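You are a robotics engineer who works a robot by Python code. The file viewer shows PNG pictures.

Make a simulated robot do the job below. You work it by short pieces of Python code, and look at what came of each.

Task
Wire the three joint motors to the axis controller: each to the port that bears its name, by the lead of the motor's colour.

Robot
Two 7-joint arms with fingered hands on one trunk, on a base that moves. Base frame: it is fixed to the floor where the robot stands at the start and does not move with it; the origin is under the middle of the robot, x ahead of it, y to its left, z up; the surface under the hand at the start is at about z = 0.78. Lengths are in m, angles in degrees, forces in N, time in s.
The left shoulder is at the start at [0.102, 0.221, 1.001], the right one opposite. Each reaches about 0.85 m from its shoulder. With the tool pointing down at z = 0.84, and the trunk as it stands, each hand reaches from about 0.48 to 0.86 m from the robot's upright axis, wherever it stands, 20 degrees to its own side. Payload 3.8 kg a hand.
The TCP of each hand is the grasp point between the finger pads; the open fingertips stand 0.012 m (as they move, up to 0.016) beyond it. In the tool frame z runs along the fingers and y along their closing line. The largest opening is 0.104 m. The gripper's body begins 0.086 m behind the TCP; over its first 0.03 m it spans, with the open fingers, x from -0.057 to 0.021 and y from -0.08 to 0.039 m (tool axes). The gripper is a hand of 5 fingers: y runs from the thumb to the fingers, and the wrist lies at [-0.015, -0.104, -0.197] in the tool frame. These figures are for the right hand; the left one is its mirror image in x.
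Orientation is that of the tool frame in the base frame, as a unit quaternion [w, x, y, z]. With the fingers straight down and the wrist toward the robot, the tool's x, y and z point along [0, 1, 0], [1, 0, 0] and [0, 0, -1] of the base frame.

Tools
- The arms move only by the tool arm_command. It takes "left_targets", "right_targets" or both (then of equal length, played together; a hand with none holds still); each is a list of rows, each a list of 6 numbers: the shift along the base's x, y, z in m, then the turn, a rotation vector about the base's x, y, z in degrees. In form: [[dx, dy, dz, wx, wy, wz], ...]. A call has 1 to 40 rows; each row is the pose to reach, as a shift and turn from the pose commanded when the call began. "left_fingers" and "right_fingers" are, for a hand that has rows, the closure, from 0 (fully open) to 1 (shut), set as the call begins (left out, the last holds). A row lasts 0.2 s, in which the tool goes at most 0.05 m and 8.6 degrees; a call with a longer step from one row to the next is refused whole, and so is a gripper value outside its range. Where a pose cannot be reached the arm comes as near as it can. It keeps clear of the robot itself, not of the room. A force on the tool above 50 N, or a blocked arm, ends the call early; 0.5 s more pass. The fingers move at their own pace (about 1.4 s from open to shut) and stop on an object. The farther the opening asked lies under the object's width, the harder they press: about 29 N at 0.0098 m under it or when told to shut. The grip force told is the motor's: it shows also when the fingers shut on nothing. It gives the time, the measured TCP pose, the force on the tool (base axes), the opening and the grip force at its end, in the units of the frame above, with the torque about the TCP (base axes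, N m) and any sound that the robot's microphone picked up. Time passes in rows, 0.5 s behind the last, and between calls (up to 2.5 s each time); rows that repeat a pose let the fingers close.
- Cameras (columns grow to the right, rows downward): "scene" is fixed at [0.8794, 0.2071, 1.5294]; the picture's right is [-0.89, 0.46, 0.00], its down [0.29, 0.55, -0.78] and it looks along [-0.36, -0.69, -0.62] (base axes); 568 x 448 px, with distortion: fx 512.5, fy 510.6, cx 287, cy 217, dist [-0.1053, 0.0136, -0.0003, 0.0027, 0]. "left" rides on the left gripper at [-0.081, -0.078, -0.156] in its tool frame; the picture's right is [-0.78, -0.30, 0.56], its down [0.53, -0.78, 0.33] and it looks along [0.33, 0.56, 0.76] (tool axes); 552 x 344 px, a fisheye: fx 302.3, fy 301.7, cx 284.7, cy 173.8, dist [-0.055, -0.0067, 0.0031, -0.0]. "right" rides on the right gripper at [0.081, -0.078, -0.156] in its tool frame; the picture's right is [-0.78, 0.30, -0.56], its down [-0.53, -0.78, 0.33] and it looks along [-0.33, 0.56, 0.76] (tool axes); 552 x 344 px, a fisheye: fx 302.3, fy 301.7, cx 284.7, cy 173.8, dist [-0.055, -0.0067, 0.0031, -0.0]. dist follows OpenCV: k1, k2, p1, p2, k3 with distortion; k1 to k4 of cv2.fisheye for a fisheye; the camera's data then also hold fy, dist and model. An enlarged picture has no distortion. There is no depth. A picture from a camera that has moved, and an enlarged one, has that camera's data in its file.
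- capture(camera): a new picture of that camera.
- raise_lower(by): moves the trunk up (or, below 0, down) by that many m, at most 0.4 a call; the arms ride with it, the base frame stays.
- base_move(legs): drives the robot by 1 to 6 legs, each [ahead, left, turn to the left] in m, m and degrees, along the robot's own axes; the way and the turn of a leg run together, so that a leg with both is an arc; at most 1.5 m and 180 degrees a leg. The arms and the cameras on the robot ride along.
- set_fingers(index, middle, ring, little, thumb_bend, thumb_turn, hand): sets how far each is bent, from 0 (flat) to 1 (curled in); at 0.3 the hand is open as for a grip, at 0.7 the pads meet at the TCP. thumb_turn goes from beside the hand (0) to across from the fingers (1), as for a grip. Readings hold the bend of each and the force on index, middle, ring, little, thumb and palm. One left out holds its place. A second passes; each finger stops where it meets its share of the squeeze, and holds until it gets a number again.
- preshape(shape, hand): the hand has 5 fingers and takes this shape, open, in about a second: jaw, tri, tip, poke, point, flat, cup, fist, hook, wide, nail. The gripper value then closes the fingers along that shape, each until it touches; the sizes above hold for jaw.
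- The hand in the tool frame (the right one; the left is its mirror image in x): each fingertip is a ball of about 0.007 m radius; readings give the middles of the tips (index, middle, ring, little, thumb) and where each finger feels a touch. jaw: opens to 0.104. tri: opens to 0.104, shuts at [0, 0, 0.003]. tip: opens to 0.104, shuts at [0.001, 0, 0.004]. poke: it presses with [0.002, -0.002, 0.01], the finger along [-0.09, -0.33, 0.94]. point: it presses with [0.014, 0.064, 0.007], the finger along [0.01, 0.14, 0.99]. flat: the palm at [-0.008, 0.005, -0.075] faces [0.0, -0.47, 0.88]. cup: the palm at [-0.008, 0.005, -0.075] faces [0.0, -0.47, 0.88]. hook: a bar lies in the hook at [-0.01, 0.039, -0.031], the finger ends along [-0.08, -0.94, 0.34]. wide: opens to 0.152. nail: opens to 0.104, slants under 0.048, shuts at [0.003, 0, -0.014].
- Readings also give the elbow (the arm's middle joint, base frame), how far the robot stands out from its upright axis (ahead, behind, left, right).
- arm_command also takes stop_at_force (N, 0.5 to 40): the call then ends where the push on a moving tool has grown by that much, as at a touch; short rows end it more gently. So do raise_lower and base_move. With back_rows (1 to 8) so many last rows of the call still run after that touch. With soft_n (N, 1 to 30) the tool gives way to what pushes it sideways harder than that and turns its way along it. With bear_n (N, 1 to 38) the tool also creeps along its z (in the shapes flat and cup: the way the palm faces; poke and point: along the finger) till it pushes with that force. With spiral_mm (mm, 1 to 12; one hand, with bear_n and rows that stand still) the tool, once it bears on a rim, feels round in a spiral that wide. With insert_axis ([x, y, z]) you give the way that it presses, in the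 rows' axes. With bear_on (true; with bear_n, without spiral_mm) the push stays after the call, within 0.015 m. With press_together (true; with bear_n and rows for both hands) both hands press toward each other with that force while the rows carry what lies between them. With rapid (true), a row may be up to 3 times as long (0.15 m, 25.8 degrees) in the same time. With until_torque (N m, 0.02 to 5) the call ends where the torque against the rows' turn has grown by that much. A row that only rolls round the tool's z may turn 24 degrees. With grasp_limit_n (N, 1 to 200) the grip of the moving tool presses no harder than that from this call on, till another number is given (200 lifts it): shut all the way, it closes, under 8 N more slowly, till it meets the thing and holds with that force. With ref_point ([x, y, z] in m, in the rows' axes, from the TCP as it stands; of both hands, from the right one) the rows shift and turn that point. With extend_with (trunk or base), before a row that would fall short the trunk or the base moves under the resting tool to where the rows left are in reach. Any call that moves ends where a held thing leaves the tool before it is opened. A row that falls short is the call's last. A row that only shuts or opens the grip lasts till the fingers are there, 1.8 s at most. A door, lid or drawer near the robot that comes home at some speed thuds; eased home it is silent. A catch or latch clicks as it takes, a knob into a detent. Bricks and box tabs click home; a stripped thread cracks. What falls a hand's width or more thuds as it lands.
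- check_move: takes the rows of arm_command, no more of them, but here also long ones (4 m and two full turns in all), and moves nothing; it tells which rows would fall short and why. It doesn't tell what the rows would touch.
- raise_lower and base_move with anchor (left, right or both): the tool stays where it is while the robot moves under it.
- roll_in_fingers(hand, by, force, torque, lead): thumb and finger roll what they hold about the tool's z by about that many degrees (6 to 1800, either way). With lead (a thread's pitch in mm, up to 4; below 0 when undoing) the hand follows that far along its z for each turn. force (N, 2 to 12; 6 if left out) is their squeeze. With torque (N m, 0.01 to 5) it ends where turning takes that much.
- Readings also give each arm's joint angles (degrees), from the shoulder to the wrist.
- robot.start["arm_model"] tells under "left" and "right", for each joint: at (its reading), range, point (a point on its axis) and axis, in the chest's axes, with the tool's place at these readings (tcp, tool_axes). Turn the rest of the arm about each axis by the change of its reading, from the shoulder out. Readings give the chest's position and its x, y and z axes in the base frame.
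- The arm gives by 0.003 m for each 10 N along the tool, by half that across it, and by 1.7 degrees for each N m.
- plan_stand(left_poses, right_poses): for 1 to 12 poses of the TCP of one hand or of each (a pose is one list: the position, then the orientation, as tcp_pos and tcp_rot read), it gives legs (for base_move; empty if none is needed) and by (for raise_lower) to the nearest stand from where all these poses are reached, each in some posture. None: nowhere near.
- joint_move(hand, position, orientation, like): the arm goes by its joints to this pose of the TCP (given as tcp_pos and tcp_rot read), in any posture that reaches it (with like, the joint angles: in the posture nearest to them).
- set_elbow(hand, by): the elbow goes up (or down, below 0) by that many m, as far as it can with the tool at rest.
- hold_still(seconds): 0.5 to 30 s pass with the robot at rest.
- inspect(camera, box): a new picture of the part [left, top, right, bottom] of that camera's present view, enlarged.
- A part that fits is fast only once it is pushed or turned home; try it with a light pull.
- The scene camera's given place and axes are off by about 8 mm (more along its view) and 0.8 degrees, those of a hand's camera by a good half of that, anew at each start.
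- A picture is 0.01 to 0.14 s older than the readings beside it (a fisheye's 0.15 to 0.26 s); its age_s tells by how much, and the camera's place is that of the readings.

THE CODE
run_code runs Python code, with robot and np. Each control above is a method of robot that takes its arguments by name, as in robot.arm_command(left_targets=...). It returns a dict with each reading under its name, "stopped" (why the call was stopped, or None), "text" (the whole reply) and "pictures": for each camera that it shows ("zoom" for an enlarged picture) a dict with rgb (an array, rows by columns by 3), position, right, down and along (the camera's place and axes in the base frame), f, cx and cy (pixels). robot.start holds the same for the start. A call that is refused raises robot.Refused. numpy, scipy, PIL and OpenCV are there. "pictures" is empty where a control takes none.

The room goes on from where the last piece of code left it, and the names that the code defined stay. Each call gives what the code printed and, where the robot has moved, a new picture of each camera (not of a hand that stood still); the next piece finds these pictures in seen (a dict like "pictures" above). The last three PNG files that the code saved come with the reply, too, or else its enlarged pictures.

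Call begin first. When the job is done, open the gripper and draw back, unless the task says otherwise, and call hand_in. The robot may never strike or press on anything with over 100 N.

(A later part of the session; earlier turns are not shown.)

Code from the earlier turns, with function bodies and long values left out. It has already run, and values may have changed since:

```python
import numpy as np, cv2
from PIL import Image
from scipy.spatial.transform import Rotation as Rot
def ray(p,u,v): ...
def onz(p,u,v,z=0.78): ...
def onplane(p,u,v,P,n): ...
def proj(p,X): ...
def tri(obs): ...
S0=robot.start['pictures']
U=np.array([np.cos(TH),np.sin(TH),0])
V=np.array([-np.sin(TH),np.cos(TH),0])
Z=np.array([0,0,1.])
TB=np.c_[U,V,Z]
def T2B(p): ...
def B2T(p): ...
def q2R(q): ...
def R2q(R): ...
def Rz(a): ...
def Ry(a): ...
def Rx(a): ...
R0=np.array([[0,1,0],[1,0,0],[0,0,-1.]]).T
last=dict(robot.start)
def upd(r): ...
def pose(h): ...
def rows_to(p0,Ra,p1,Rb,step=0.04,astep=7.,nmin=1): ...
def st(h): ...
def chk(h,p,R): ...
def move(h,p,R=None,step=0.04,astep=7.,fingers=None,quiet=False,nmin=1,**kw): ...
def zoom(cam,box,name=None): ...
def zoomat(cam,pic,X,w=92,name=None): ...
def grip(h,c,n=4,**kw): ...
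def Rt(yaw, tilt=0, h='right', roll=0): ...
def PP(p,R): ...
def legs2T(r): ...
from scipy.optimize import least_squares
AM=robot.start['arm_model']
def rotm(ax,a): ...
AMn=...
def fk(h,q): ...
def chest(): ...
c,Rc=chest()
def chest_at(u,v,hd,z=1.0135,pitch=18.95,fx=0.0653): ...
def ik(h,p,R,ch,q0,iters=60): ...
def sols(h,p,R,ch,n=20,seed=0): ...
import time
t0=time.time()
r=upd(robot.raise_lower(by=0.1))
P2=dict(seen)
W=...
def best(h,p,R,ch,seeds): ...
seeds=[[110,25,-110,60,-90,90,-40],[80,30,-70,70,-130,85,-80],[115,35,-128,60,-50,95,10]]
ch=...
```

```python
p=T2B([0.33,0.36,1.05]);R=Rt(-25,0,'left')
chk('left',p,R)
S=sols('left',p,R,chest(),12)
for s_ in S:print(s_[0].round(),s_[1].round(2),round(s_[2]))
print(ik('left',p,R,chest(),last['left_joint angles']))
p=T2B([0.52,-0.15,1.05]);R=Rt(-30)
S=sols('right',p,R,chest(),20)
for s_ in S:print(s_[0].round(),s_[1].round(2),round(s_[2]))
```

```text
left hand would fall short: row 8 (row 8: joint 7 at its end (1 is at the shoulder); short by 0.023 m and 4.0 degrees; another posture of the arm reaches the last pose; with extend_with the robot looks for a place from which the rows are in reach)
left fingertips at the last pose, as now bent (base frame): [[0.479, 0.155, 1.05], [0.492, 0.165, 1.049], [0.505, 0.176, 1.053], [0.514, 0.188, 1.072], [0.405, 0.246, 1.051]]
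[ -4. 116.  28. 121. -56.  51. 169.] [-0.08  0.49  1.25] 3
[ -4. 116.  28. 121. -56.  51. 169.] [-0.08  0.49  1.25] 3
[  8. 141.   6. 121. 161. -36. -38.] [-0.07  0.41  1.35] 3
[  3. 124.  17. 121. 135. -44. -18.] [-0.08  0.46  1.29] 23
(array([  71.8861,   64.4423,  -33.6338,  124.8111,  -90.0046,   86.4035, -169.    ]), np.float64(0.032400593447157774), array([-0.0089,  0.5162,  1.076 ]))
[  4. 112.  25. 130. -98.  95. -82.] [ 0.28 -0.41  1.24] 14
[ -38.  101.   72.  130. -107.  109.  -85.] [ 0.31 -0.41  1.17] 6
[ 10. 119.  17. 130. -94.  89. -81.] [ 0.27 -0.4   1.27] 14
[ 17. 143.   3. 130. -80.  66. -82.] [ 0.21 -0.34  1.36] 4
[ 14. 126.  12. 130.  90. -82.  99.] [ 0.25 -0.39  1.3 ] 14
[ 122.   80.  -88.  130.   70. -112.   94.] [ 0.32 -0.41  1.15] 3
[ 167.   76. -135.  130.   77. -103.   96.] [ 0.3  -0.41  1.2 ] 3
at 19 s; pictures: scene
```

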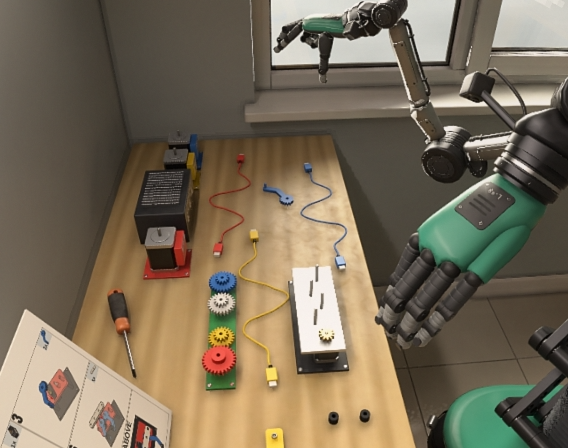

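```python
for pp,yaw,pit in [([0.35,0.52,1.05],10,0),([0.36,0.45,1.02],0,15),([0.36,0.42,1.0],-15,25)]:
    p=T2B(pp);R=TB@Rz(yaw)@Ry(-pit)@R0
    print(ik('left',p,R,chest(),last['left_joint angles']))
    print(chk('left',p,R)['text'][:0])
```

```text
(array([ 110.1815,   78.8388,  -80.3404,  106.2621,  -92.0867,   72.5396, -164.4371]), np.float64(0.0001486394820715425), array([-0.0672,  0.5178,  1.1404]))
every row is in reach
left fingertips at the last pose, as now bent (base frame): [[0.581, 0.322, 1.05], [0.586, 0.338, 1.049], [0.591, 0.355, 1.053], [0.591, 0.37, 1.072], [0.468, 0.355, 1.051]]

(array([ 105.0528,   88.425 ,  -83.7307,  124.1136,  -97.1114,   48.8425, -162.801 ]), np.float64(0.00010035190171199307), array([-0.1134,  0.5092,  1.127 ]))
every row is in reach
left fingertips at the last pose, as now bent (base frame): [[0.557, 0.245, 1.035], [0.565, 0.26, 1.035], [0.572, 0.276, 1.039], [0.57, 0.293, 1.056], [0.456, 0.295, 1.006]]

(array([  15.4922,  110.2749,  -11.6132,  130.3969,  -90.009 ,   10.5491, -169.    ]), np.float64(0.02924155474234398), array([-0.1234,  0.4884,  1.2185]))
left hand would fall short: row 9 (row 9: joint 7 at its end (1 is at the shoulder); short by 0.032 m and 4.0 degrees; another posture of the arm reaches the last pose; with extend_with the robot looks for a place from which the rows are in reach)
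left fingertips at the last pose, as now bent (base frame): [[0.534, 0.207, 1.025], [0.546, 0.22, 1.025], [0.555, 0.234, 1.029], [0.556, 0.252, 1.045], [0.454, 0.278, 0.976]]
at 19 s; pictures: scene
```

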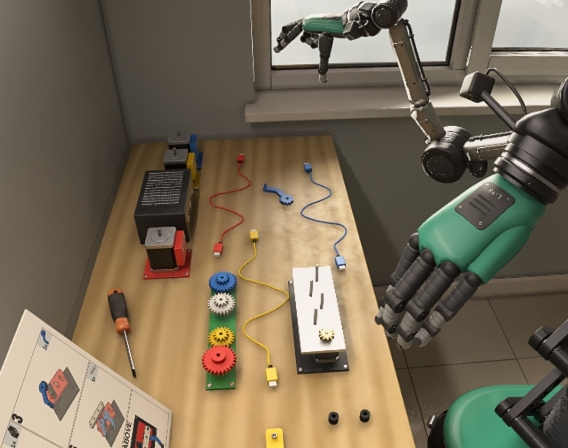

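```python
move('left',T2B([0.36,0.45,1.02]),TB@Ry(-15)@R0)
p=T2B([0.58,-0.12,1.05]);R=Rt(-45,10)
q,e,el=ik('right',p,R,chest(),[110,40,-110,80,-90,90,-60]);print(q,e,el)
def jmove(h,p,R,like):
    r=upd(robot.joint_move(hand=h,position=list(map(float,p)),orientation=R2q(R),like=list(map(float,like))))
    if r['stopped']:print('STOPPED',r['stopped'])
    st(h);return r
move('right',T2B([0.60,-0.25,1.12]),Rt(-20,10))
```

```text
left T [0.3585 0.452  1.0231] x [-0.0021  1.      0.0067] z [ 0.2633  0.007  -0.9647] F [0.6 0.4 0. ] w 0.1039 g 0.0 elb [-0.112   0.5081  1.1273] J [102.3, 88.5, -80.1, 123.9, -96.7, 49.5, -163.4]
[ 139.0254   69.4132 -111.5286  119.2571 -109.1948  103.9637  -67.2077] 3.153227571438017e-05 [ 0.343 -0.38   1.192]
right T [ 0.6003 -0.2515  1.1196] x [0.3372 0.9264 0.1676] z [ 0.0562  0.158  -0.9858] F [-0.2  0.1  0.8] w 0.0997 g 0.1 elb [ 0.3316 -0.3954  1.0508] J [47.9, 68.0, 9.5, 110.8, 54.0, -114.1, 50.4]
at 23 s; pictures: scene, right, left
```

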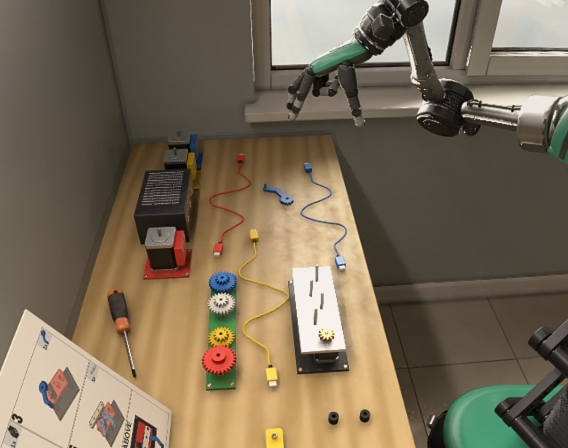

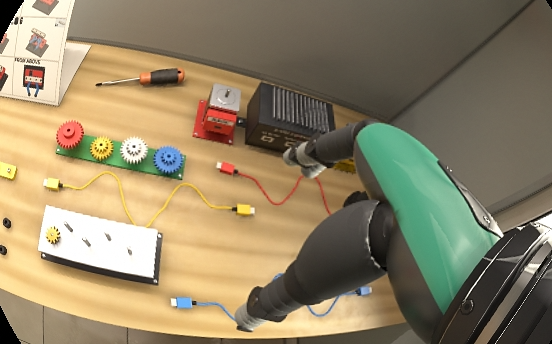

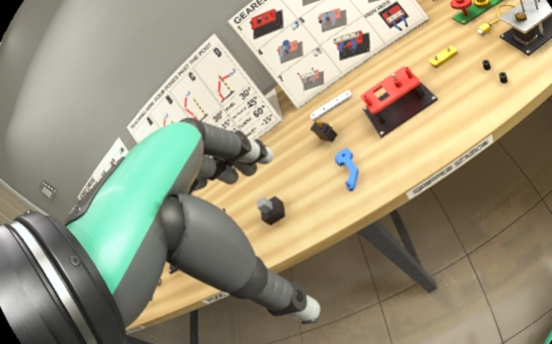

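```python
P3=dict(seen)
print('leg foot',B2T(onz(P3['left'],432,288,0.0)),'base front',B2T(onz(P3['scene'],441,430,0.25)))
p=T2B([0.60,-0.12,1.10]);R=Rt(-45,10)
q,e,el=ik('right',p,R,chest(),[120,50,-110,100,-100,90,-60]);print(q,e,el)
r=jmove('right',p,R,q)
print(r['stands out'])
```

```text
leg foot [0.592  0.4988 0.    ] base front [ 0.2641 -0.1126  0.25  ]
[ 141.2824   65.2079 -108.2529  110.6277 -106.5157  106.1401  -73.3439] 8.74992541296413e-05 [ 0.349  -0.3663  1.2099]
right T [ 0.601  -0.1191  1.0997] x [0.6955 0.6977 0.172 ] z [ 0.1234  0.1198 -0.9851] F [0.2 0.7 0.2] w 0.0996 g 0.0 elb [ 0.3504 -0.3691  1.2104] J [139.9, 65.4, -107.1, 110.9, -107.2, 106.4, -73.4]
[0.581, 0.323, 0.579, 0.547]
at 29 s; pictures: scene, right
```

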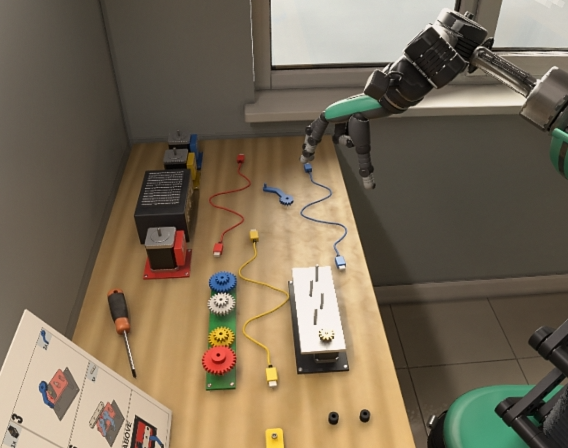

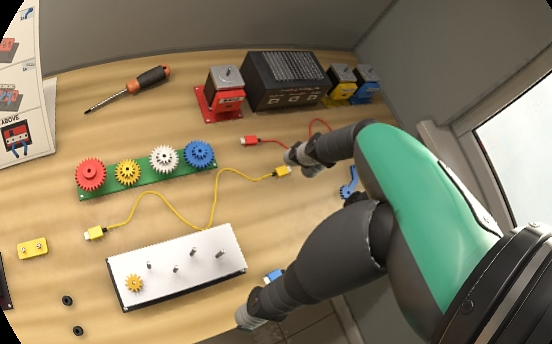

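```python
P4=dict(seen)
d=T2B([0.2,-0.24,0])
r=upd(robot.base_move(legs=[[float(d[0]),float(d[1]),0.0]]));print(r['stopped'],r['robot x, y, heading'],r['chest position'],r['chest axes']);st('left');st('right')
```

```text
None [0.0915, -0.2968, 0.1] [0.1094, -0.3014, 1.1273] [[0.9852, 0.0, -0.1714], [0.0002, 1.0, 0.001], [0.1714, -0.0011, 0.9852]]
left T [0.5603 0.2112 1.024 ] x [-0.0001  1.      0.0002] z [ 0.2589  0.0002 -0.9659] F [-0.4  0.5 -0.6] w 0.1039 g 0.1 elb [0.0873 0.2698 1.1263] J [94.7, 88.6, -72.7, 123.9, -96.5, 49.5, -163.4]
right T [ 0.8019 -0.3601  1.0994] x [0.6956 0.6975 0.1724] z [ 0.1223  0.1214 -0.985 ] F [ 0.4 -0.1 -0.6] w 0.0996 g 0.1 elb [ 0.5492 -0.6085  1.2065] J [139.9, 65.4, -107.0, 110.8, -107.1, 106.4, -73.4]
at 32 s; pictures: scene, right, left
```

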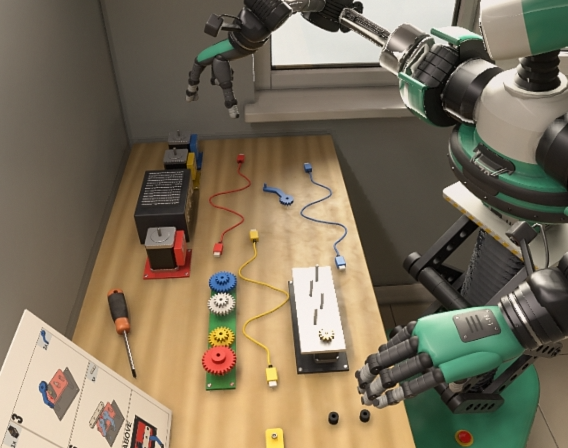

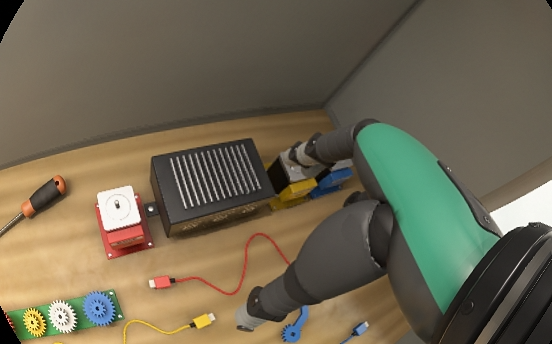

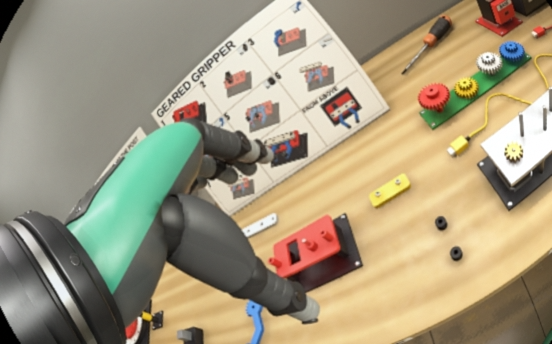

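```python
VIEWS=[]
def grab(h,tag='',boxes=None):
    r=robot.capture(camera=h);full=r['pictures'][h]
    if boxes is None:
        boxes=[[20,40,170,190],[130,20,280,170],[20,170,170,320],[130,150,280,300],[240,10,390,160]] if h=='right' else [[552-b[2],b[1],552-b[0],b[3]] for b in [[20,40,170,190],[130,20,280,170],[20,170,170,320],[130,150,280,300],[240,10,390,160]]]
    zs=[zoom(h,b) for b in boxes]
    v=dict(h=h,tag=tag,full=full,zs=zs,pose=pose(h));VIEWS.append(v);return v
def sheet(imgs,name,cols=3,size=None):
    if size: imgs=[cv2.resize(i,size,interpolation=cv2.INTER_AREA) for i in imgs]
    H=max(i.shape[0] for i in imgs);Wd=max(i.shape[1] for i in imgs);rows=(len(imgs)+cols-1)//cols
    out=np.zeros((rows*H,cols*Wd,3),np.uint8)
    for k,i in enumerate(imgs): out[k//cols*H:k//cols*H+i.shape[0],k%cols*Wd:k%cols*Wd+i.shape[1]]=i
    Image.fromarray(out).save(name)
def safe(h,p,R,**kw):
    p0,Ra=pose(h)
    t=robot.check_move(**{h+'_targets':rows_to(p0,Ra,p,R)})['text']
    if 'every row is in reach' not in t:
        print('NOT MOVED',t.split('\n')[0]);return False
    move(h,p,R,**kw);return True
grab('right','start')
for pp,yaw,tilt in [([0.80,-0.36,0.98],-10,0),([0.78,-0.36,0.95],-45,10),([0.75,-0.32,0.93],-70,25),([0.75,-0.46,0.92],-90,35)]:
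    if safe('right',T2B(pp),Rt(yaw,tilt)):
        upd(robot.hold_still(seconds=0.6));grab('right',str((pp,yaw,tilt)))
sheet([v['full']['rgb'] for v in VIEWS],'views.png',cols=2)
```

```text
right T [ 0.7977 -0.3596  0.9787] x [0.1733 0.9849 0.0045] z [ 0.0009  0.0044 -1.    ] F [-0.5 -0.1 -0.6] w 0.0996 g 0.1 elb [ 0.5279 -0.6454  1.156 ] J [129.3, 77.4, -112.0, 120.7, -117.1, 83.4, -103.2]
right T [ 0.7806 -0.3599  0.9511] x [0.6971 0.6958 0.1731] z [ 0.1202  0.1246 -0.9849] F [-0.5  0.2 -1.4] w 0.0996 g 0.1 elb [ 0.5477 -0.6274  1.1601] J [123.9, 72.4, -112.6, 123.7, -120.5, 96.3, -59.7]
right T [ 0.7514 -0.3209  0.9297] x [0.8523 0.3066 0.4237] z [ 0.3984  0.1443 -0.9058] F [-0.3  0.5 -0.2] w 0.0996 g 0.1 elb [ 0.5887 -0.5765  1.1654] J [118.6, 60.4, -113.8, 127.8, -121.0, 106.5, -14.7]
right T [ 0.7478 -0.4596  0.9206] x [ 0.8166 -0.0058  0.5772] z [ 0.5772  0.0022 -0.8166] F [ 0.3 -0.4  0.4] w 0.0996 g 0.1 elb [ 0.5113 -0.661   1.1285] J [116.8, 83.5, -117.6, 135.1, -136.2, 110.6, -7.2]
at 41 s; pictures: scene, right, views.png
```

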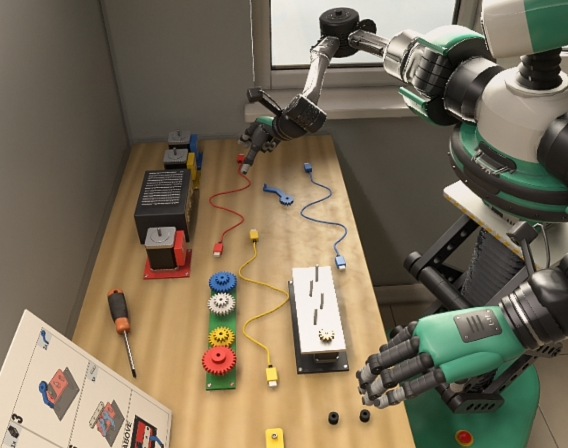

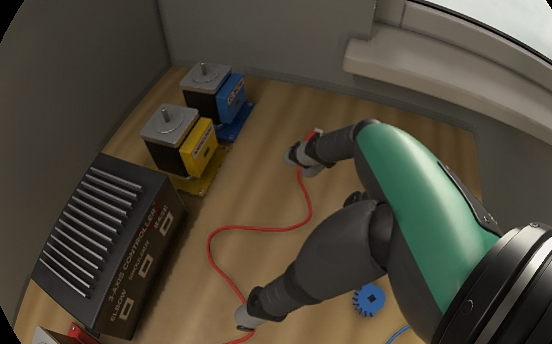

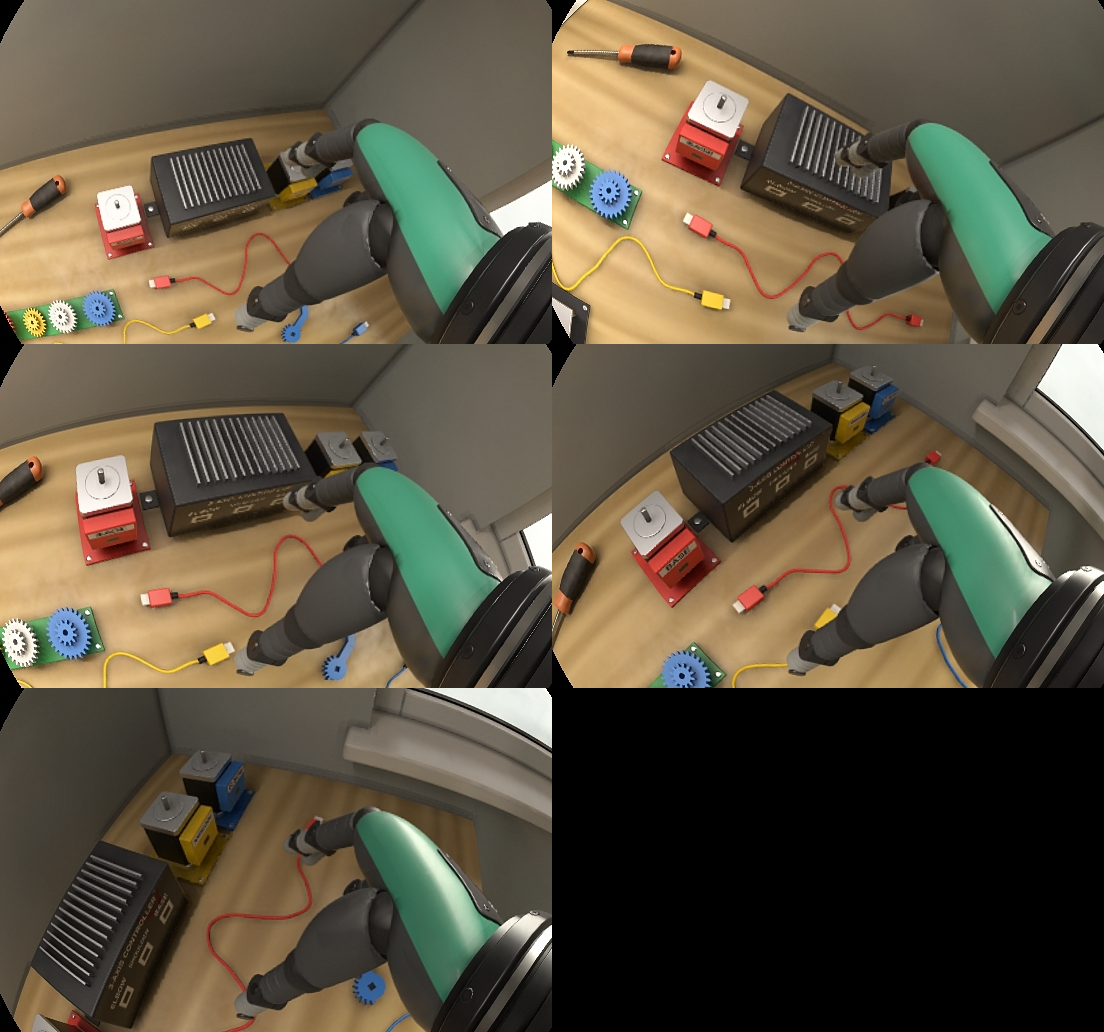

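```python
def safe(h,p,R,**kw):
    p0,Ra=pose(h)
    rows=rows_to(p0,Ra,p,R)
    t=robot.check_move(**{h+'_targets':rows})['text']
    if 'every row is in reach' not in t:
        print('NOT MOVED',t.split('\n')[0]);return False
    q=last[h+'_joint angles'];ch=chest();worst=9;low=9
    for rw in rows:
        q,e,el=ik(h,p0+rw[:3],Rot.from_rotvec(rw[3:],degrees=True).as_matrix()@Ra,ch,q,15);worst=min(worst,el[1]);low=min(low,el[2])
    if worst<-0.695 or low<0.92:
        print('NOT MOVED elbow',worst,low);return False
    move(h,p,R,**kw);return True
n0=len(VIEWS)
for pp,yaw,tilt in [([0.80,-0.60,0.92],-80,30),([0.78,-0.50,0.93],-100,0),([0.76,-0.55,0.92],-150,10),([0.76,-0.36,0.92],-170,0),([0.76,-0.25,0.93],-110,10),([0.76,-0.27,0.90],-50,30)]:
    if safe('right',T2B(pp),Rt(yaw,tilt)):
        upd(robot.hold_still(seconds=0.6));grab('right',str((pp,yaw,tilt)))
sheet([v['full']['rgb'] for v in VIEWS[n0:]],'views.png',cols=2)
```

```text
NOT MOVED elbow -0.7042029105105021 1.090101996970841
right T [ 0.781  -0.4995  0.9309] x [ 0.9857 -0.1682 -0.0069] z [-0.0064  0.0033 -1.    ] F [-0.4 -0.3  0.4] w 0.0996 g 0.2 elb [ 0.5502 -0.6219  1.1604] J [124.3, 71.4, -118.8, 99.7, -103.1, 115.1, -34.5]
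right T [ 0.7609 -0.5505  0.9182] x [ 0.4835 -0.8577  0.1748] z [ 0.0825 -0.1542 -0.9846] F [-0.3  0.5 -0.2] w 0.0996 g 0.1 elb [ 0.5489 -0.6213  1.1765] J [133.2, 69.6, -135.2, 87.8, -82.7, 115.6, 8.9]
right T [ 0.7582 -0.3594  0.9211] x [ 0.1758 -0.9844  0.0075] z [-0.002 -0.008 -1.   ] F [0.1 0.1 0.6] w 0.0996 g 0.0 elb [ 0.6052 -0.5238  1.1879] J [122.3, 48.1, -126.8, 75.6, -50.2, 107.0, 33.9]
right T [ 0.7591 -0.2489  0.9285] x [ 0.9251 -0.3373  0.1743] z [ 0.1631 -0.0613 -0.9847] F [ 0.6 -0.8 -0.2] w 0.0996 g 0.0 elb [ 0.6205 -0.421   1.22  ] J [123.1, 27.1, -124.3, 84.8, -73.9, 107.9, 3.8]
right T [ 0.7611 -0.2717  0.9003] x [0.6636 0.5569 0.4995] z [ 0.3837  0.3199 -0.8663] F [-0.6  0.2 -0.5] w 0.0996 g 0.1 elb [ 0.5846 -0.5703  1.1799] J [124.9, 58.3, -127.5, 130.7, -133.7, 88.2, -19.5]
at 55 s; pictures: scene, right, views.png
```

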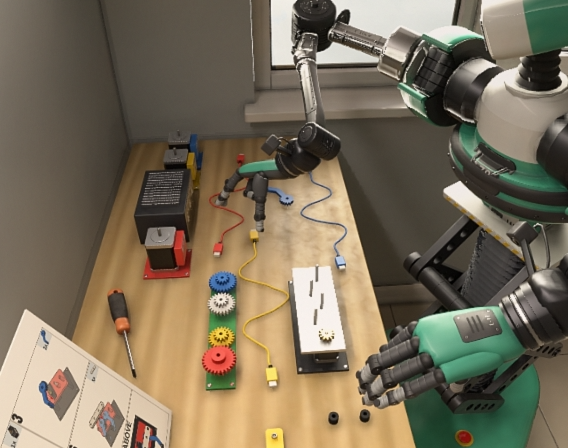

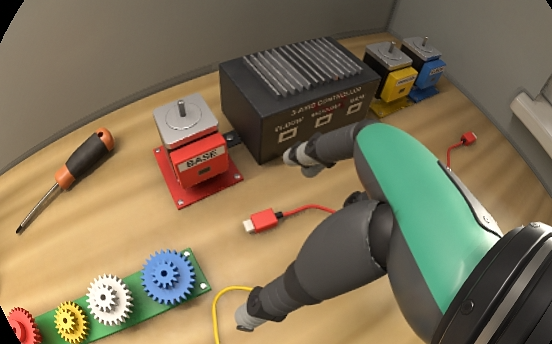

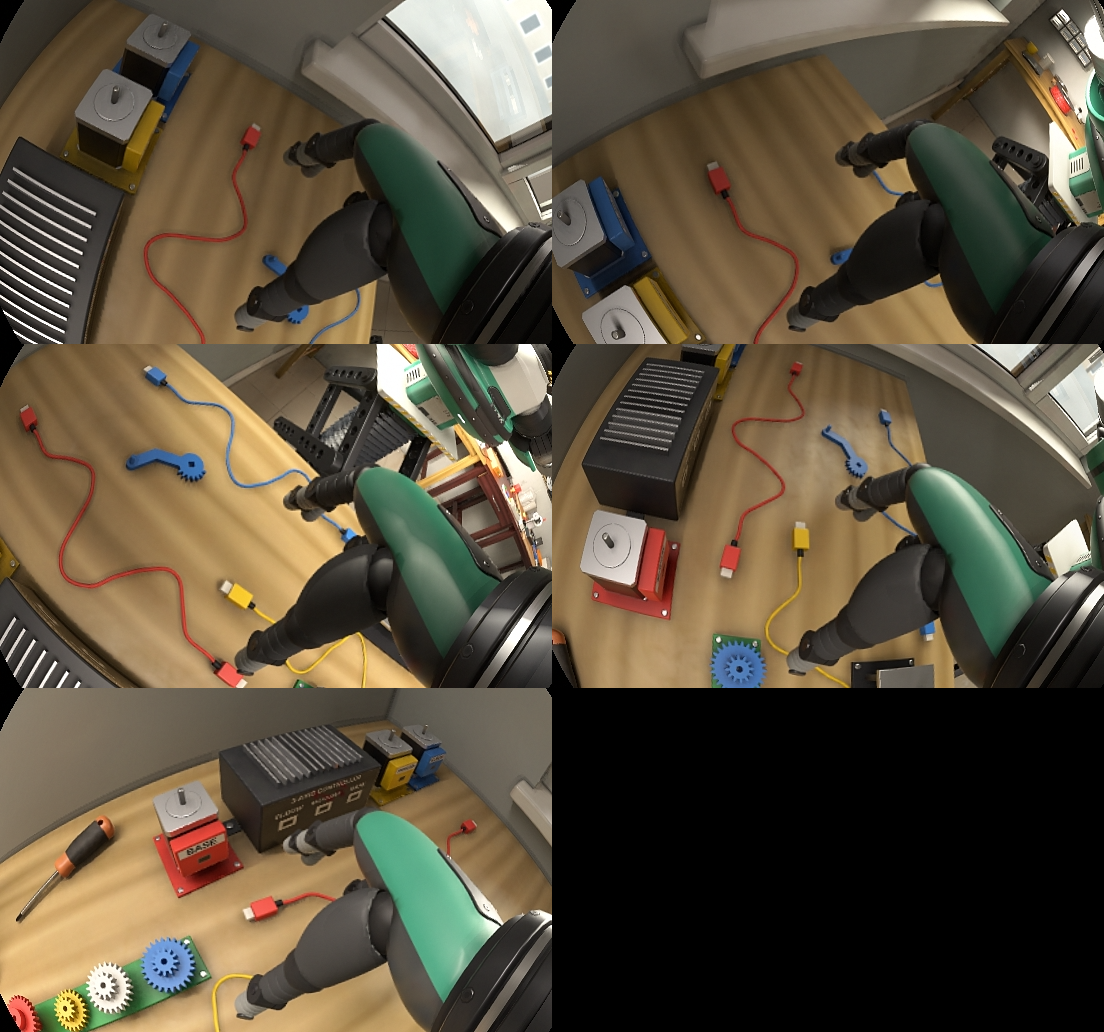

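```python
def camR(p): 
    M=np.c_[p['right'],p['down'],p['along']];u,_,vt=np.linalg.svd(M);return u@vt
MOUNT={'right':np.zeros(6),'left':np.zeros(6),'scene':np.zeros(6)}
def cor(p,m,dv=None):
    R=camR(p);o=np.array(p['position'])+R@m[:3];R=R@Rot.from_rotvec(m[3:]).as_matrix()
    if dv is not None: o=o+dv[:3];R=Rot.from_rotvec(dv[3:]).as_matrix()@R
    q=dict(p);q.update(position=o,right=R[:,0],down=R[:,1],along=R[:,2]);return q
def projN(p,X):
    c=(X-p['position'])@np.c_[p['right'],p['down'],p['along']]
    f=p['f'];fy=p.get('fy',f);m=p.get('model')
    if m=='fisheye':
        r=np.hypot(c[:,0],c[:,1]);th=np.arctan2(r,c[:,2]);k=p['dist'];td=th*(1+k[0]*th**2+k[1]*th**4+k[2]*th**6+k[3]*th**8)
        x=c[:,0]/r*td;y=c[:,1]/r*td;ok=th<1.3
    else:
        x=c[:,0]/c[:,2];y=c[:,1]/c[:,2];ok=c[:,2]>0
        if m=='radial':
            k=p['dist'];r2=x*x+y*y;g=1+k[0]*r2+k[1]*r2*r2;x,y=x*g+2*k[2]*x*y+k[3]*(r2+2*x*x),y*g+k[2]*(r2+2*y*y)+2*k[3]*x*y
    return np.where(ok,f*x+p['cx'],-99),np.where(ok,fy*y+p['cy'],-99)
def rect(pics,O,A,B,w,h,res):
    # O top-left corner, A right, B down (base frame)
    jj,ii=np.meshgrid(np.arange(int(round(w/res))),np.arange(int(round(h/res))))
    X=(np.array(O)+jj[...,None]*res*np.array(A)+ii[...,None]*res*np.array(B)).reshape(-1,3)
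    out=np.zeros(jj.shape+(3,),np.uint8)
    for p in pics:
        u,v=projN(p,X);u=u.reshape(jj.shape).astype(np.float32);v=v.reshape(jj.shape).astype(np.float32)
        H,Wd=p['rgb'].shape[:2];ok=(u>1)&(u<Wd-2)&(v>1)&(v<H-2)
        im=cv2.remap(p['rgb'],u,v,cv2.INTER_CUBIC);ok&=im.sum(2)>6;out[ok]=im[ok]
    return out
handpoly=np.array([[275,135],[350,110],[400,110],[552,215],[552,344],[225,344],[230,290],[300,215],[280,180]])
hm=np.zeros((344,552),np.uint8);cv2.fillPoly(hm,[handpoly],1)
sift=cv2.SIFT_create(contrastThreshold=0.02)
planes=[(T2B([1.0,0.05,0.79]),-V,-U,0.80,0.5,0.0005),(T2B([0.875,-0.18,0.89]),-V,-Z,0.55,0.12,0.00035),(T2B([1.0,-0.18,0.85]),-V,-U,0.55,0.15,0.0005)]
def feats(v):
    out=[]
    for O,A,B,w,h,res in planes:
        im=rect([v['full']]+v['zs'],O,A,B,w,h,res);g=cv2.cvtColor(im,cv2.COLOR_RGB2GRAY)
        mk=cv2.erode((im.sum(2)>6).astype(np.uint8),np.ones((15,15)))
        kp,de=sift.detectAndCompute(g,mk)
        if not kp: out.append(None);continue
        xy=np.array([k.pt for k in kp]);X=O+xy[:,:1]*res*A+xy[:,1:]*res*B
        u,vv=projN(v['full'],X);ok=hm[np.clip(vv,0,343).astype(int),np.clip(u if v['h']=='right' else 551-u,0,551).astype(int)]==0
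        ok&=np.array([k.size<25 for k in kp])
        d=(X-v['full']['position'])@camR(v['full']);d/=np.linalg.norm(d,axis=1)[:,None]
        out.append((X[ok],d[ok],de[ok],np.array([k.angle for k in kp])[ok]))
    return out
for v in VIEWS:
    if 'ft' not in v: v['ft']=feats(v)
def matches(views):
    M=[]
    for i in range(len(views)):
        for j in range(i+1,len(views)):
            for a,b in zip(views[i]['ft'],views[j]['ft']):
                if a is None or b is None or len(a[0])<2 or len(b[0])<2: continue
                D=np.linalg.norm(a[0][:,None]-b[0][None],axis=2)
                E=np.sqrt(np.maximum(0,(a[2]**2).sum(1)[:,None]+(b[2]**2).sum(1)[None]-2*a[2]@b[2].T))
                da=np.abs((a[3][:,None]-b[3][None]+180)%360-180)
                E[(D>0.025)|(da>25)]=1e4
                for k in range(len(E)):
                    o=np.argsort(E[k])[:2]
                    if E[k,o[0]]<200 and E[k,o[0]]<0.7*E[k,o[1]] and E[:,o[0]].argmin()==k: M.append((i,j,a[1][k],b[1][o[0]]))
    return M
M=matches(VIEWS);print(len(M))
from collections import Counter
print(Counter([m[0] for m in M]+[m[1] for m in M]))
def ba(views,M,sp=0.0004,sr=0.0012):
    I=np.array([m[0] for m in M]);J=np.array([m[1] for m in M]);DA=np.array([m[2] for m in M]);DB=np.array([m[3] for m in M]);n=len(views)
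    def res(x,raw=False):
        cs=[cor(v['full'],x[:6] if v['h']=='right' else x[6:12],x[12+6*k:18+6*k]) for k,v in enumerate(views)]
        o=np.array([c['position'] for c in cs]);R=np.array([np.c_[c['right'],c['down'],c['along']] for c in cs])
        a=np.einsum('nij,nj->ni',R[I],DA);b=np.einsum('nij,nj->ni',R[J],DB);nn=np.cross(a,b);nn/=np.linalg.norm(nn,axis=1)[:,None]
        e=((o[J]-o[I])*nn).sum(1)
        if raw:return e
        e=e/0.0003;e=np.sign(e)*np.sqrt(np.log1p(e*e))
        return np.r_[e,x[:12]/np.tile([.005]*3+[.01]*3,2),x[12:]/np.tile([sp]*3+[sr]*3,n)]
    x=np.zeros(12+6*n)
    s0=least_squares(lambda y:res(np.r_[y,x[12:]],True)/0.001,x[:12],loss='soft_l1',x_scale=0.005);x[:6]=s0.x[:6]
    if any(v['h']=='left' for v in views): x[6:12]=s0.x[6:12]
    print('before',np.median(np.abs(res(0*x,True))),'mount only',np.median(np.abs(res(x,True))),x[:12])
    s=least_squares(res,x,x_scale=0.002,max_nfev=60);x=s.x
    C=np.linalg.inv(s.jac.T@s.jac)
    print('after',np.median(np.abs(res(x,True))),'mount',x[:12],'sd',np.sqrt(np.diag(C))[:12])
    return x
xb=ba(VIEWS,M);print(xb[12:].reshape(-1,6))
```

```text
4425
Counter({3: 1979, 1: 1607, 2: 1558, 9: 1551, 4: 1075, 0: 637, 8: 260, 5: 81, 7: 73, 6: 29})
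before 0.0013113569830715197 mount only 0.0005815145108844797 [ 0.0032 -0.004   0.0058 -0.0125 -0.0024  0.0047  0.      0.      0.      0.      0.      0.    ]
after 8.022254295955798e-05 mount [ 0.001   0.0005  0.0027  0.0013  0.0013 -0.0014  0.      0.     -0.      0.      0.      0.    ] sd [0.0004 0.0004 0.0007 0.0009 0.0009 0.0013 0.005  0.005  0.005  0.01   0.01   0.01  ]
[[ 0.0001  0.001   0.0001  0.0025  0.0006  0.0014]
 [ 0.0009 -0.0008 -0.0009 -0.0006 -0.0017  0.0017]
 [-0.0007  0.0004  0.0002  0.0004  0.0014  0.0007]
 [-0.0001 -0.0008 -0.0007 -0.0003  0.002  -0.0015]
 [ 0.0002 -0.0002  0.0001 -0.0026 -0.0003 -0.0012]
 [ 0.0002  0.0006 -0.      0.0014 -0.0005 -0.0003]
 [-0.      0.     -0.0001  0.     -0.0001 -0.0001]
 [-0.0001 -0.0001  0.0002  0.0002  0.0002 -0.0011]
 [-0.0002 -0.0004  0.0006 -0.0004 -0.0008  0.0002]
 [-0.0005  0.0002  0.0005  0.0007 -0.0005 -0.0009]]
at 55 s; pictures: none, as the robot has not moved
```

```python
MOUNT['right']=xb[:6].copy()
def setcor(views,x):
    for k,v in enumerate(views):
        m=x[:6] if v['h']=='right' else x[6:12]
        v['c']=[cor(p,m,x[12+6*k:18+6*k]) for p in [v['full']]+v['zs']]
setcor(VIEWS,xb)
def ncc(a,b):
    a=a.astype(float).mean(2);b=b.astype(float).mean(2);a=a-cv2.GaussianBlur(a,(0,0),8);b=b-cv2.GaussianBlur(b,(0,0),8)
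    return (a*b).sum()/np.sqrt((a*a).sum()*(b*b).sum()+1e-9)
def face(v,u,v0,z0,w,h,res=0.0002): return rect(v['c'],T2B([u,v0+w/2,z0+h/2]),-V,-Z,w,h,res)
def sweep(ids,v0,z0,w,h,us):
    sc=[]
    for u in us:
        ims=[face(VIEWS[i],u,v0,z0,w,h,0.0003) for i in ids]
        sc.append(np.mean([ncc(ims[a],ims[b]) for a in range(len(ids)) for b in range(a)]))
    k=int(np.argmax(sc));return us[k],sc[k]
us=np.arange(0.86,0.91,0.0005)
print('elbow',sweep([1,3,4,9],-0.355,0.825,0.04,0.03,us))
print('shoulder',sweep([1,3,4,9],-0.40,0.825,0.04,0.03,us))
print('base',sweep([3,4,9],-0.445,0.825,0.04,0.03,us))
print('red',sweep([1,2,3,9],-0.25,0.825,0.035,0.025,us))
print('yel',sweep([3,4,9],-0.56,0.825,0.035,0.025,us))
print('blu',sweep([3,4,9],-0.66,0.825,0.035,0.025,us))
sheet([face(VIEWS[i],0.88,-0.45,0.825,0.55,0.1,0.0004) for i in (1,3,4,9)],'face.png',cols=1)
```

```text
elbow (np.float64(0.8804999999999977), np.float64(0.9699177930005214))
shoulder (np.float64(0.8799999999999978), np.float64(0.9372796655381844))
base (np.float64(0.8799999999999978), np.float64(0.943996918879999))
red (np.float64(0.8809999999999977), np.float64(0.8108634659532714))
yel (np.float64(0.878499999999998), np.float64(0.7813723921222149))
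blu (np.float64(0.8769999999999981), np.float64(0.7488891613303951))
at 55 s; pictures: face.png
```

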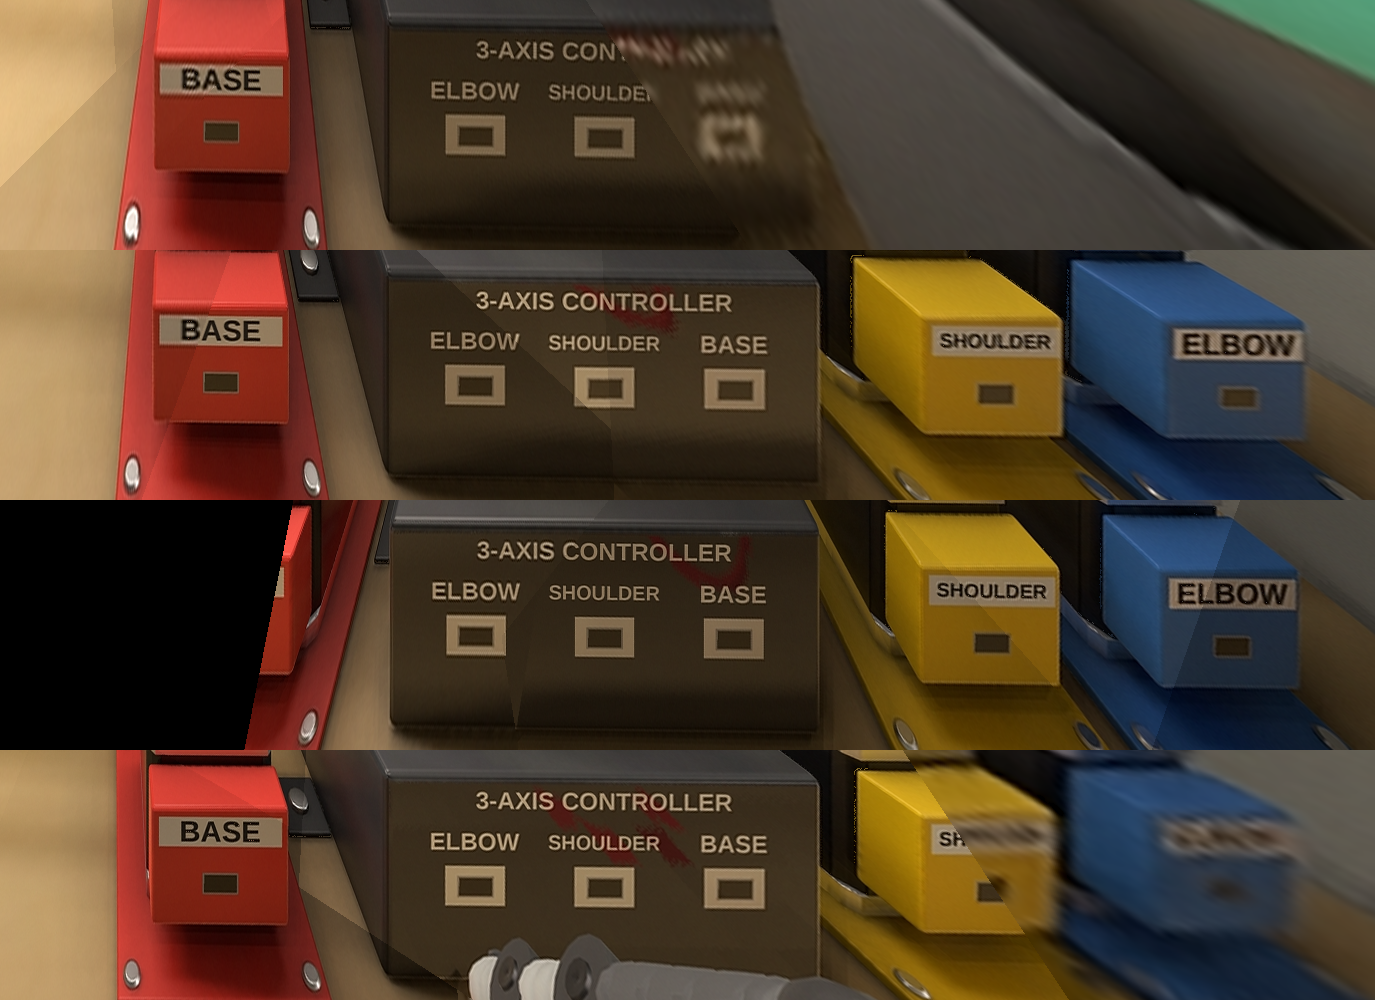

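```python
def uface(v): return 0.881+0.0097*(v+0.25)
def gridim(im,res,step=0.005,col=(0,255,255)):
    im=im.copy();H,Wd=im.shape[:2];s=step/res
    for k in range(-40,41):
        x=int(round(Wd/2+k*s));y=int(round(H/2+k*s))
        for j in range(-40,41):
            yy=int(round(H/2+j*s))
            if 0<=x<Wd and 0<=yy<H: cv2.circle(im,(x,yy),2 if (k or j) else 3,col if (k or j) else (255,0,255),-1)
    return im
PORT=dict(red=[-0.2634,0.822],ELBOW=[-0.365,0.821],SHOULDER=[-0.4166,0.8205],BASE=[-0.4686,0.820],yellow=[-0.569,0.8195],blue=[-0.665,0.819])
ims=[]
for ids in [(1,1,1,4,4,4),(3,3,3,3,3,3),(9,9,9,9,9,9)]:
    for i,(n,(v0,z0)) in zip(ids,PORT.items()):
        ims.append(gridim(face(VIEWS[i],uface(v0),v0,z0,0.024,0.02,0.0001),0.0001))
sheet(ims,'ports.png',cols=6)
def top(v,u0,v0,z,w,h,res=0.0002): return rect(v['c'] if isinstance(v,dict) else v,T2B([u0+h/2,v0+w/2,z]),-V,-U,w,h,res)
def sweepz(ids,u0,v0,w,h,zs):
    sc=[]
    for z in zs:
        ims=[top(VIEWS[i],u0,v0,z,w,h,0.0003) for i in ids]
        sc.append(np.mean([ncc(ims[a],ims[b]) for a in range(len(ids)) for b in range(a)]))
    k=int(np.argmax(sc));return zs[k],sc[k]
print(sweepz([1,2,3,8,9],0.812,-0.297,0.06,0.035,np.arange(0.775,0.80,0.001)))
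sheet([gridim(top(VIEWS[i],0.812,-0.297,0.793,0.07,0.04,0.00015),0.00015) for i in (1,2,3,8,9,0)],'plug.png',cols=3)
```

```text
(np.float64(0.789), np.float64(0.6991495132965729))
at 55 s; pictures: ports.png, plug.png
```

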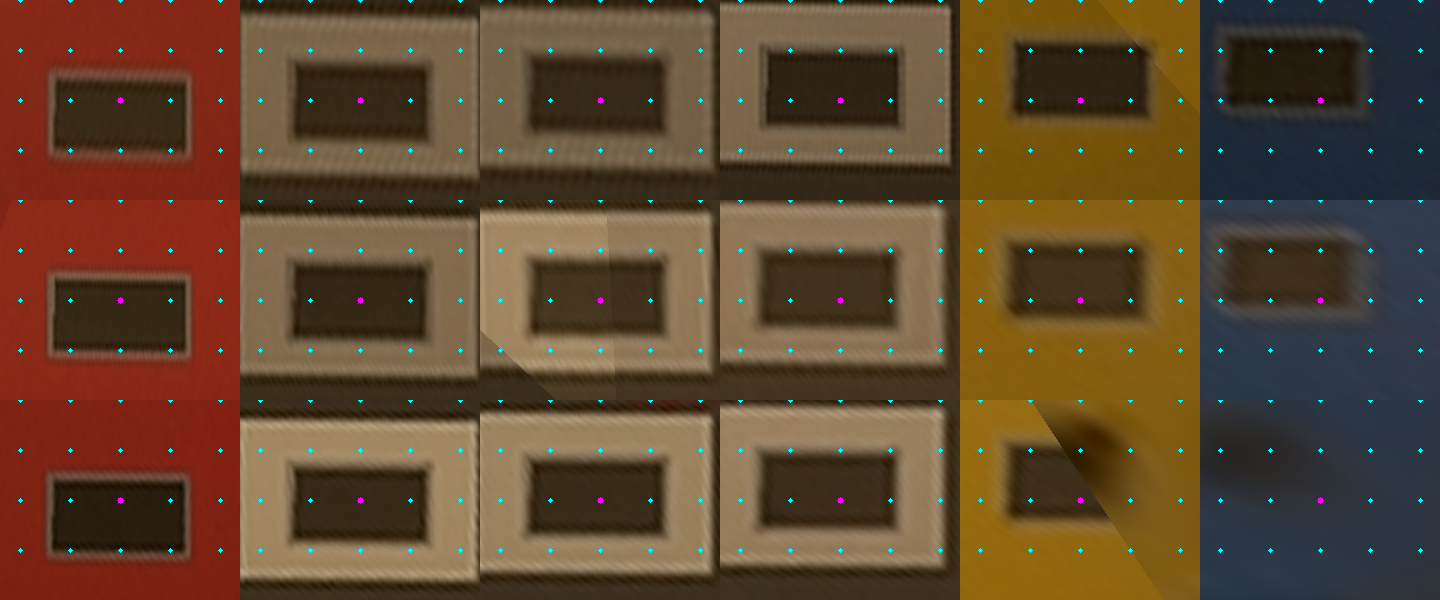

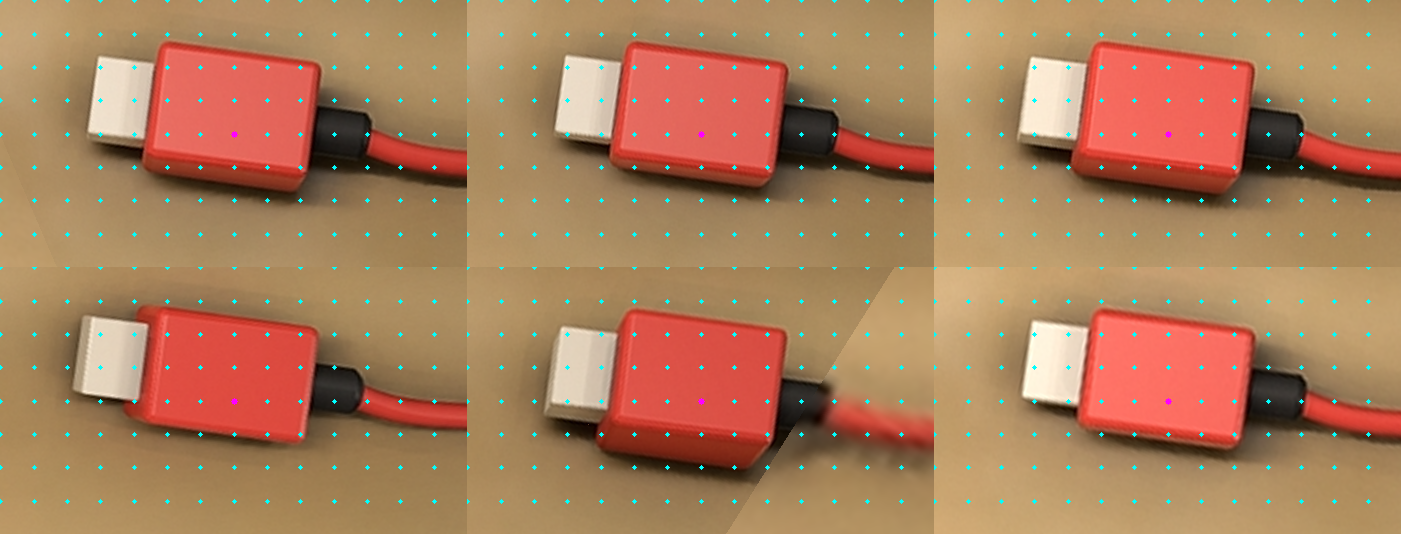

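```python
PORT=dict(red=[-0.2634,0.8206],ELBOW=[-0.365,0.8208],SHOULDER=[-0.4163,0.821],BASE=[-0.4675,0.8212],yellow=[-0.5687,0.8213],blue=[-0.662,0.8216])
PORT={k:np.array([uface(v[0]),v[0],v[1]]) for k,v in PORT.items()}
def tmap(pics,z=0.785,res=0.0008,u0=0.47,u1=0.97,v0=-0.8,v1=0.15):
    im=rect(pics,T2B([u1,v1,z]),-V,-U,v1-v0,u1-u0,res)
    for u in np.arange(0.5,0.96,0.05):
        for v in np.arange(-0.8,0.15,0.05):
            x,y=int((v1-v)/res),int((u1-u)/res);cv2.circle(im,(x,y),1,(0,255,255),-1)
        cv2.putText(im,'%.2f'%u,(2,int((u1-u)/res)+4),0,0.4,(0,255,255),1)
    for v in np.arange(-0.7,0.15,0.1):cv2.putText(im,'%.1f'%v,(int((v1-v)/res)-12,12),0,0.4,(0,255,255),1)
    return im
sz=[zoom('scene',b) for b in ([130,120,290,250],[230,120,390,250],[130,220,290,350],[230,220,390,350],[180,300,360,440])]
Image.fromarray(tmap([S0['scene']])).save('map0.png')
Image.fromarray(tmap(VIEWS[7]['c'])).save('map1.png')
for nm,obs in dict(sill_top=[(4,350,39),(5,316,38),(6,689,24)],sill_bot=[(4,344,66),(5,301,68),(6,700,77)]).items():
    X,e=tri([(VIEWS[i]['c'][0],u%552,v) for i,u,v in obs]);print(nm,B2T(X),e)
sheet([gridim(top(VIEWS[i],u0,v0,0.793,0.07,0.04,0.00015),0.00015) for i,u0,v0 in [(5,0.762,-0.665),(6,0.762,-0.665),(7,0.762,-0.665),(1,0.735,-0.337),(7,0.735,-0.337),(8,0.735,-0.337)]],'plug.png',cols=3)
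```

```text
sill_top [ 0.7462 -0.7969  0.8791] [0.0032, 0.0038, 0.0069]
sill_bot [ 0.7491 -0.7435  0.8559] [0.0022, 0.0024, 0.0017]
at 55 s; pictures: map0.png, map1.png, plug.png
```

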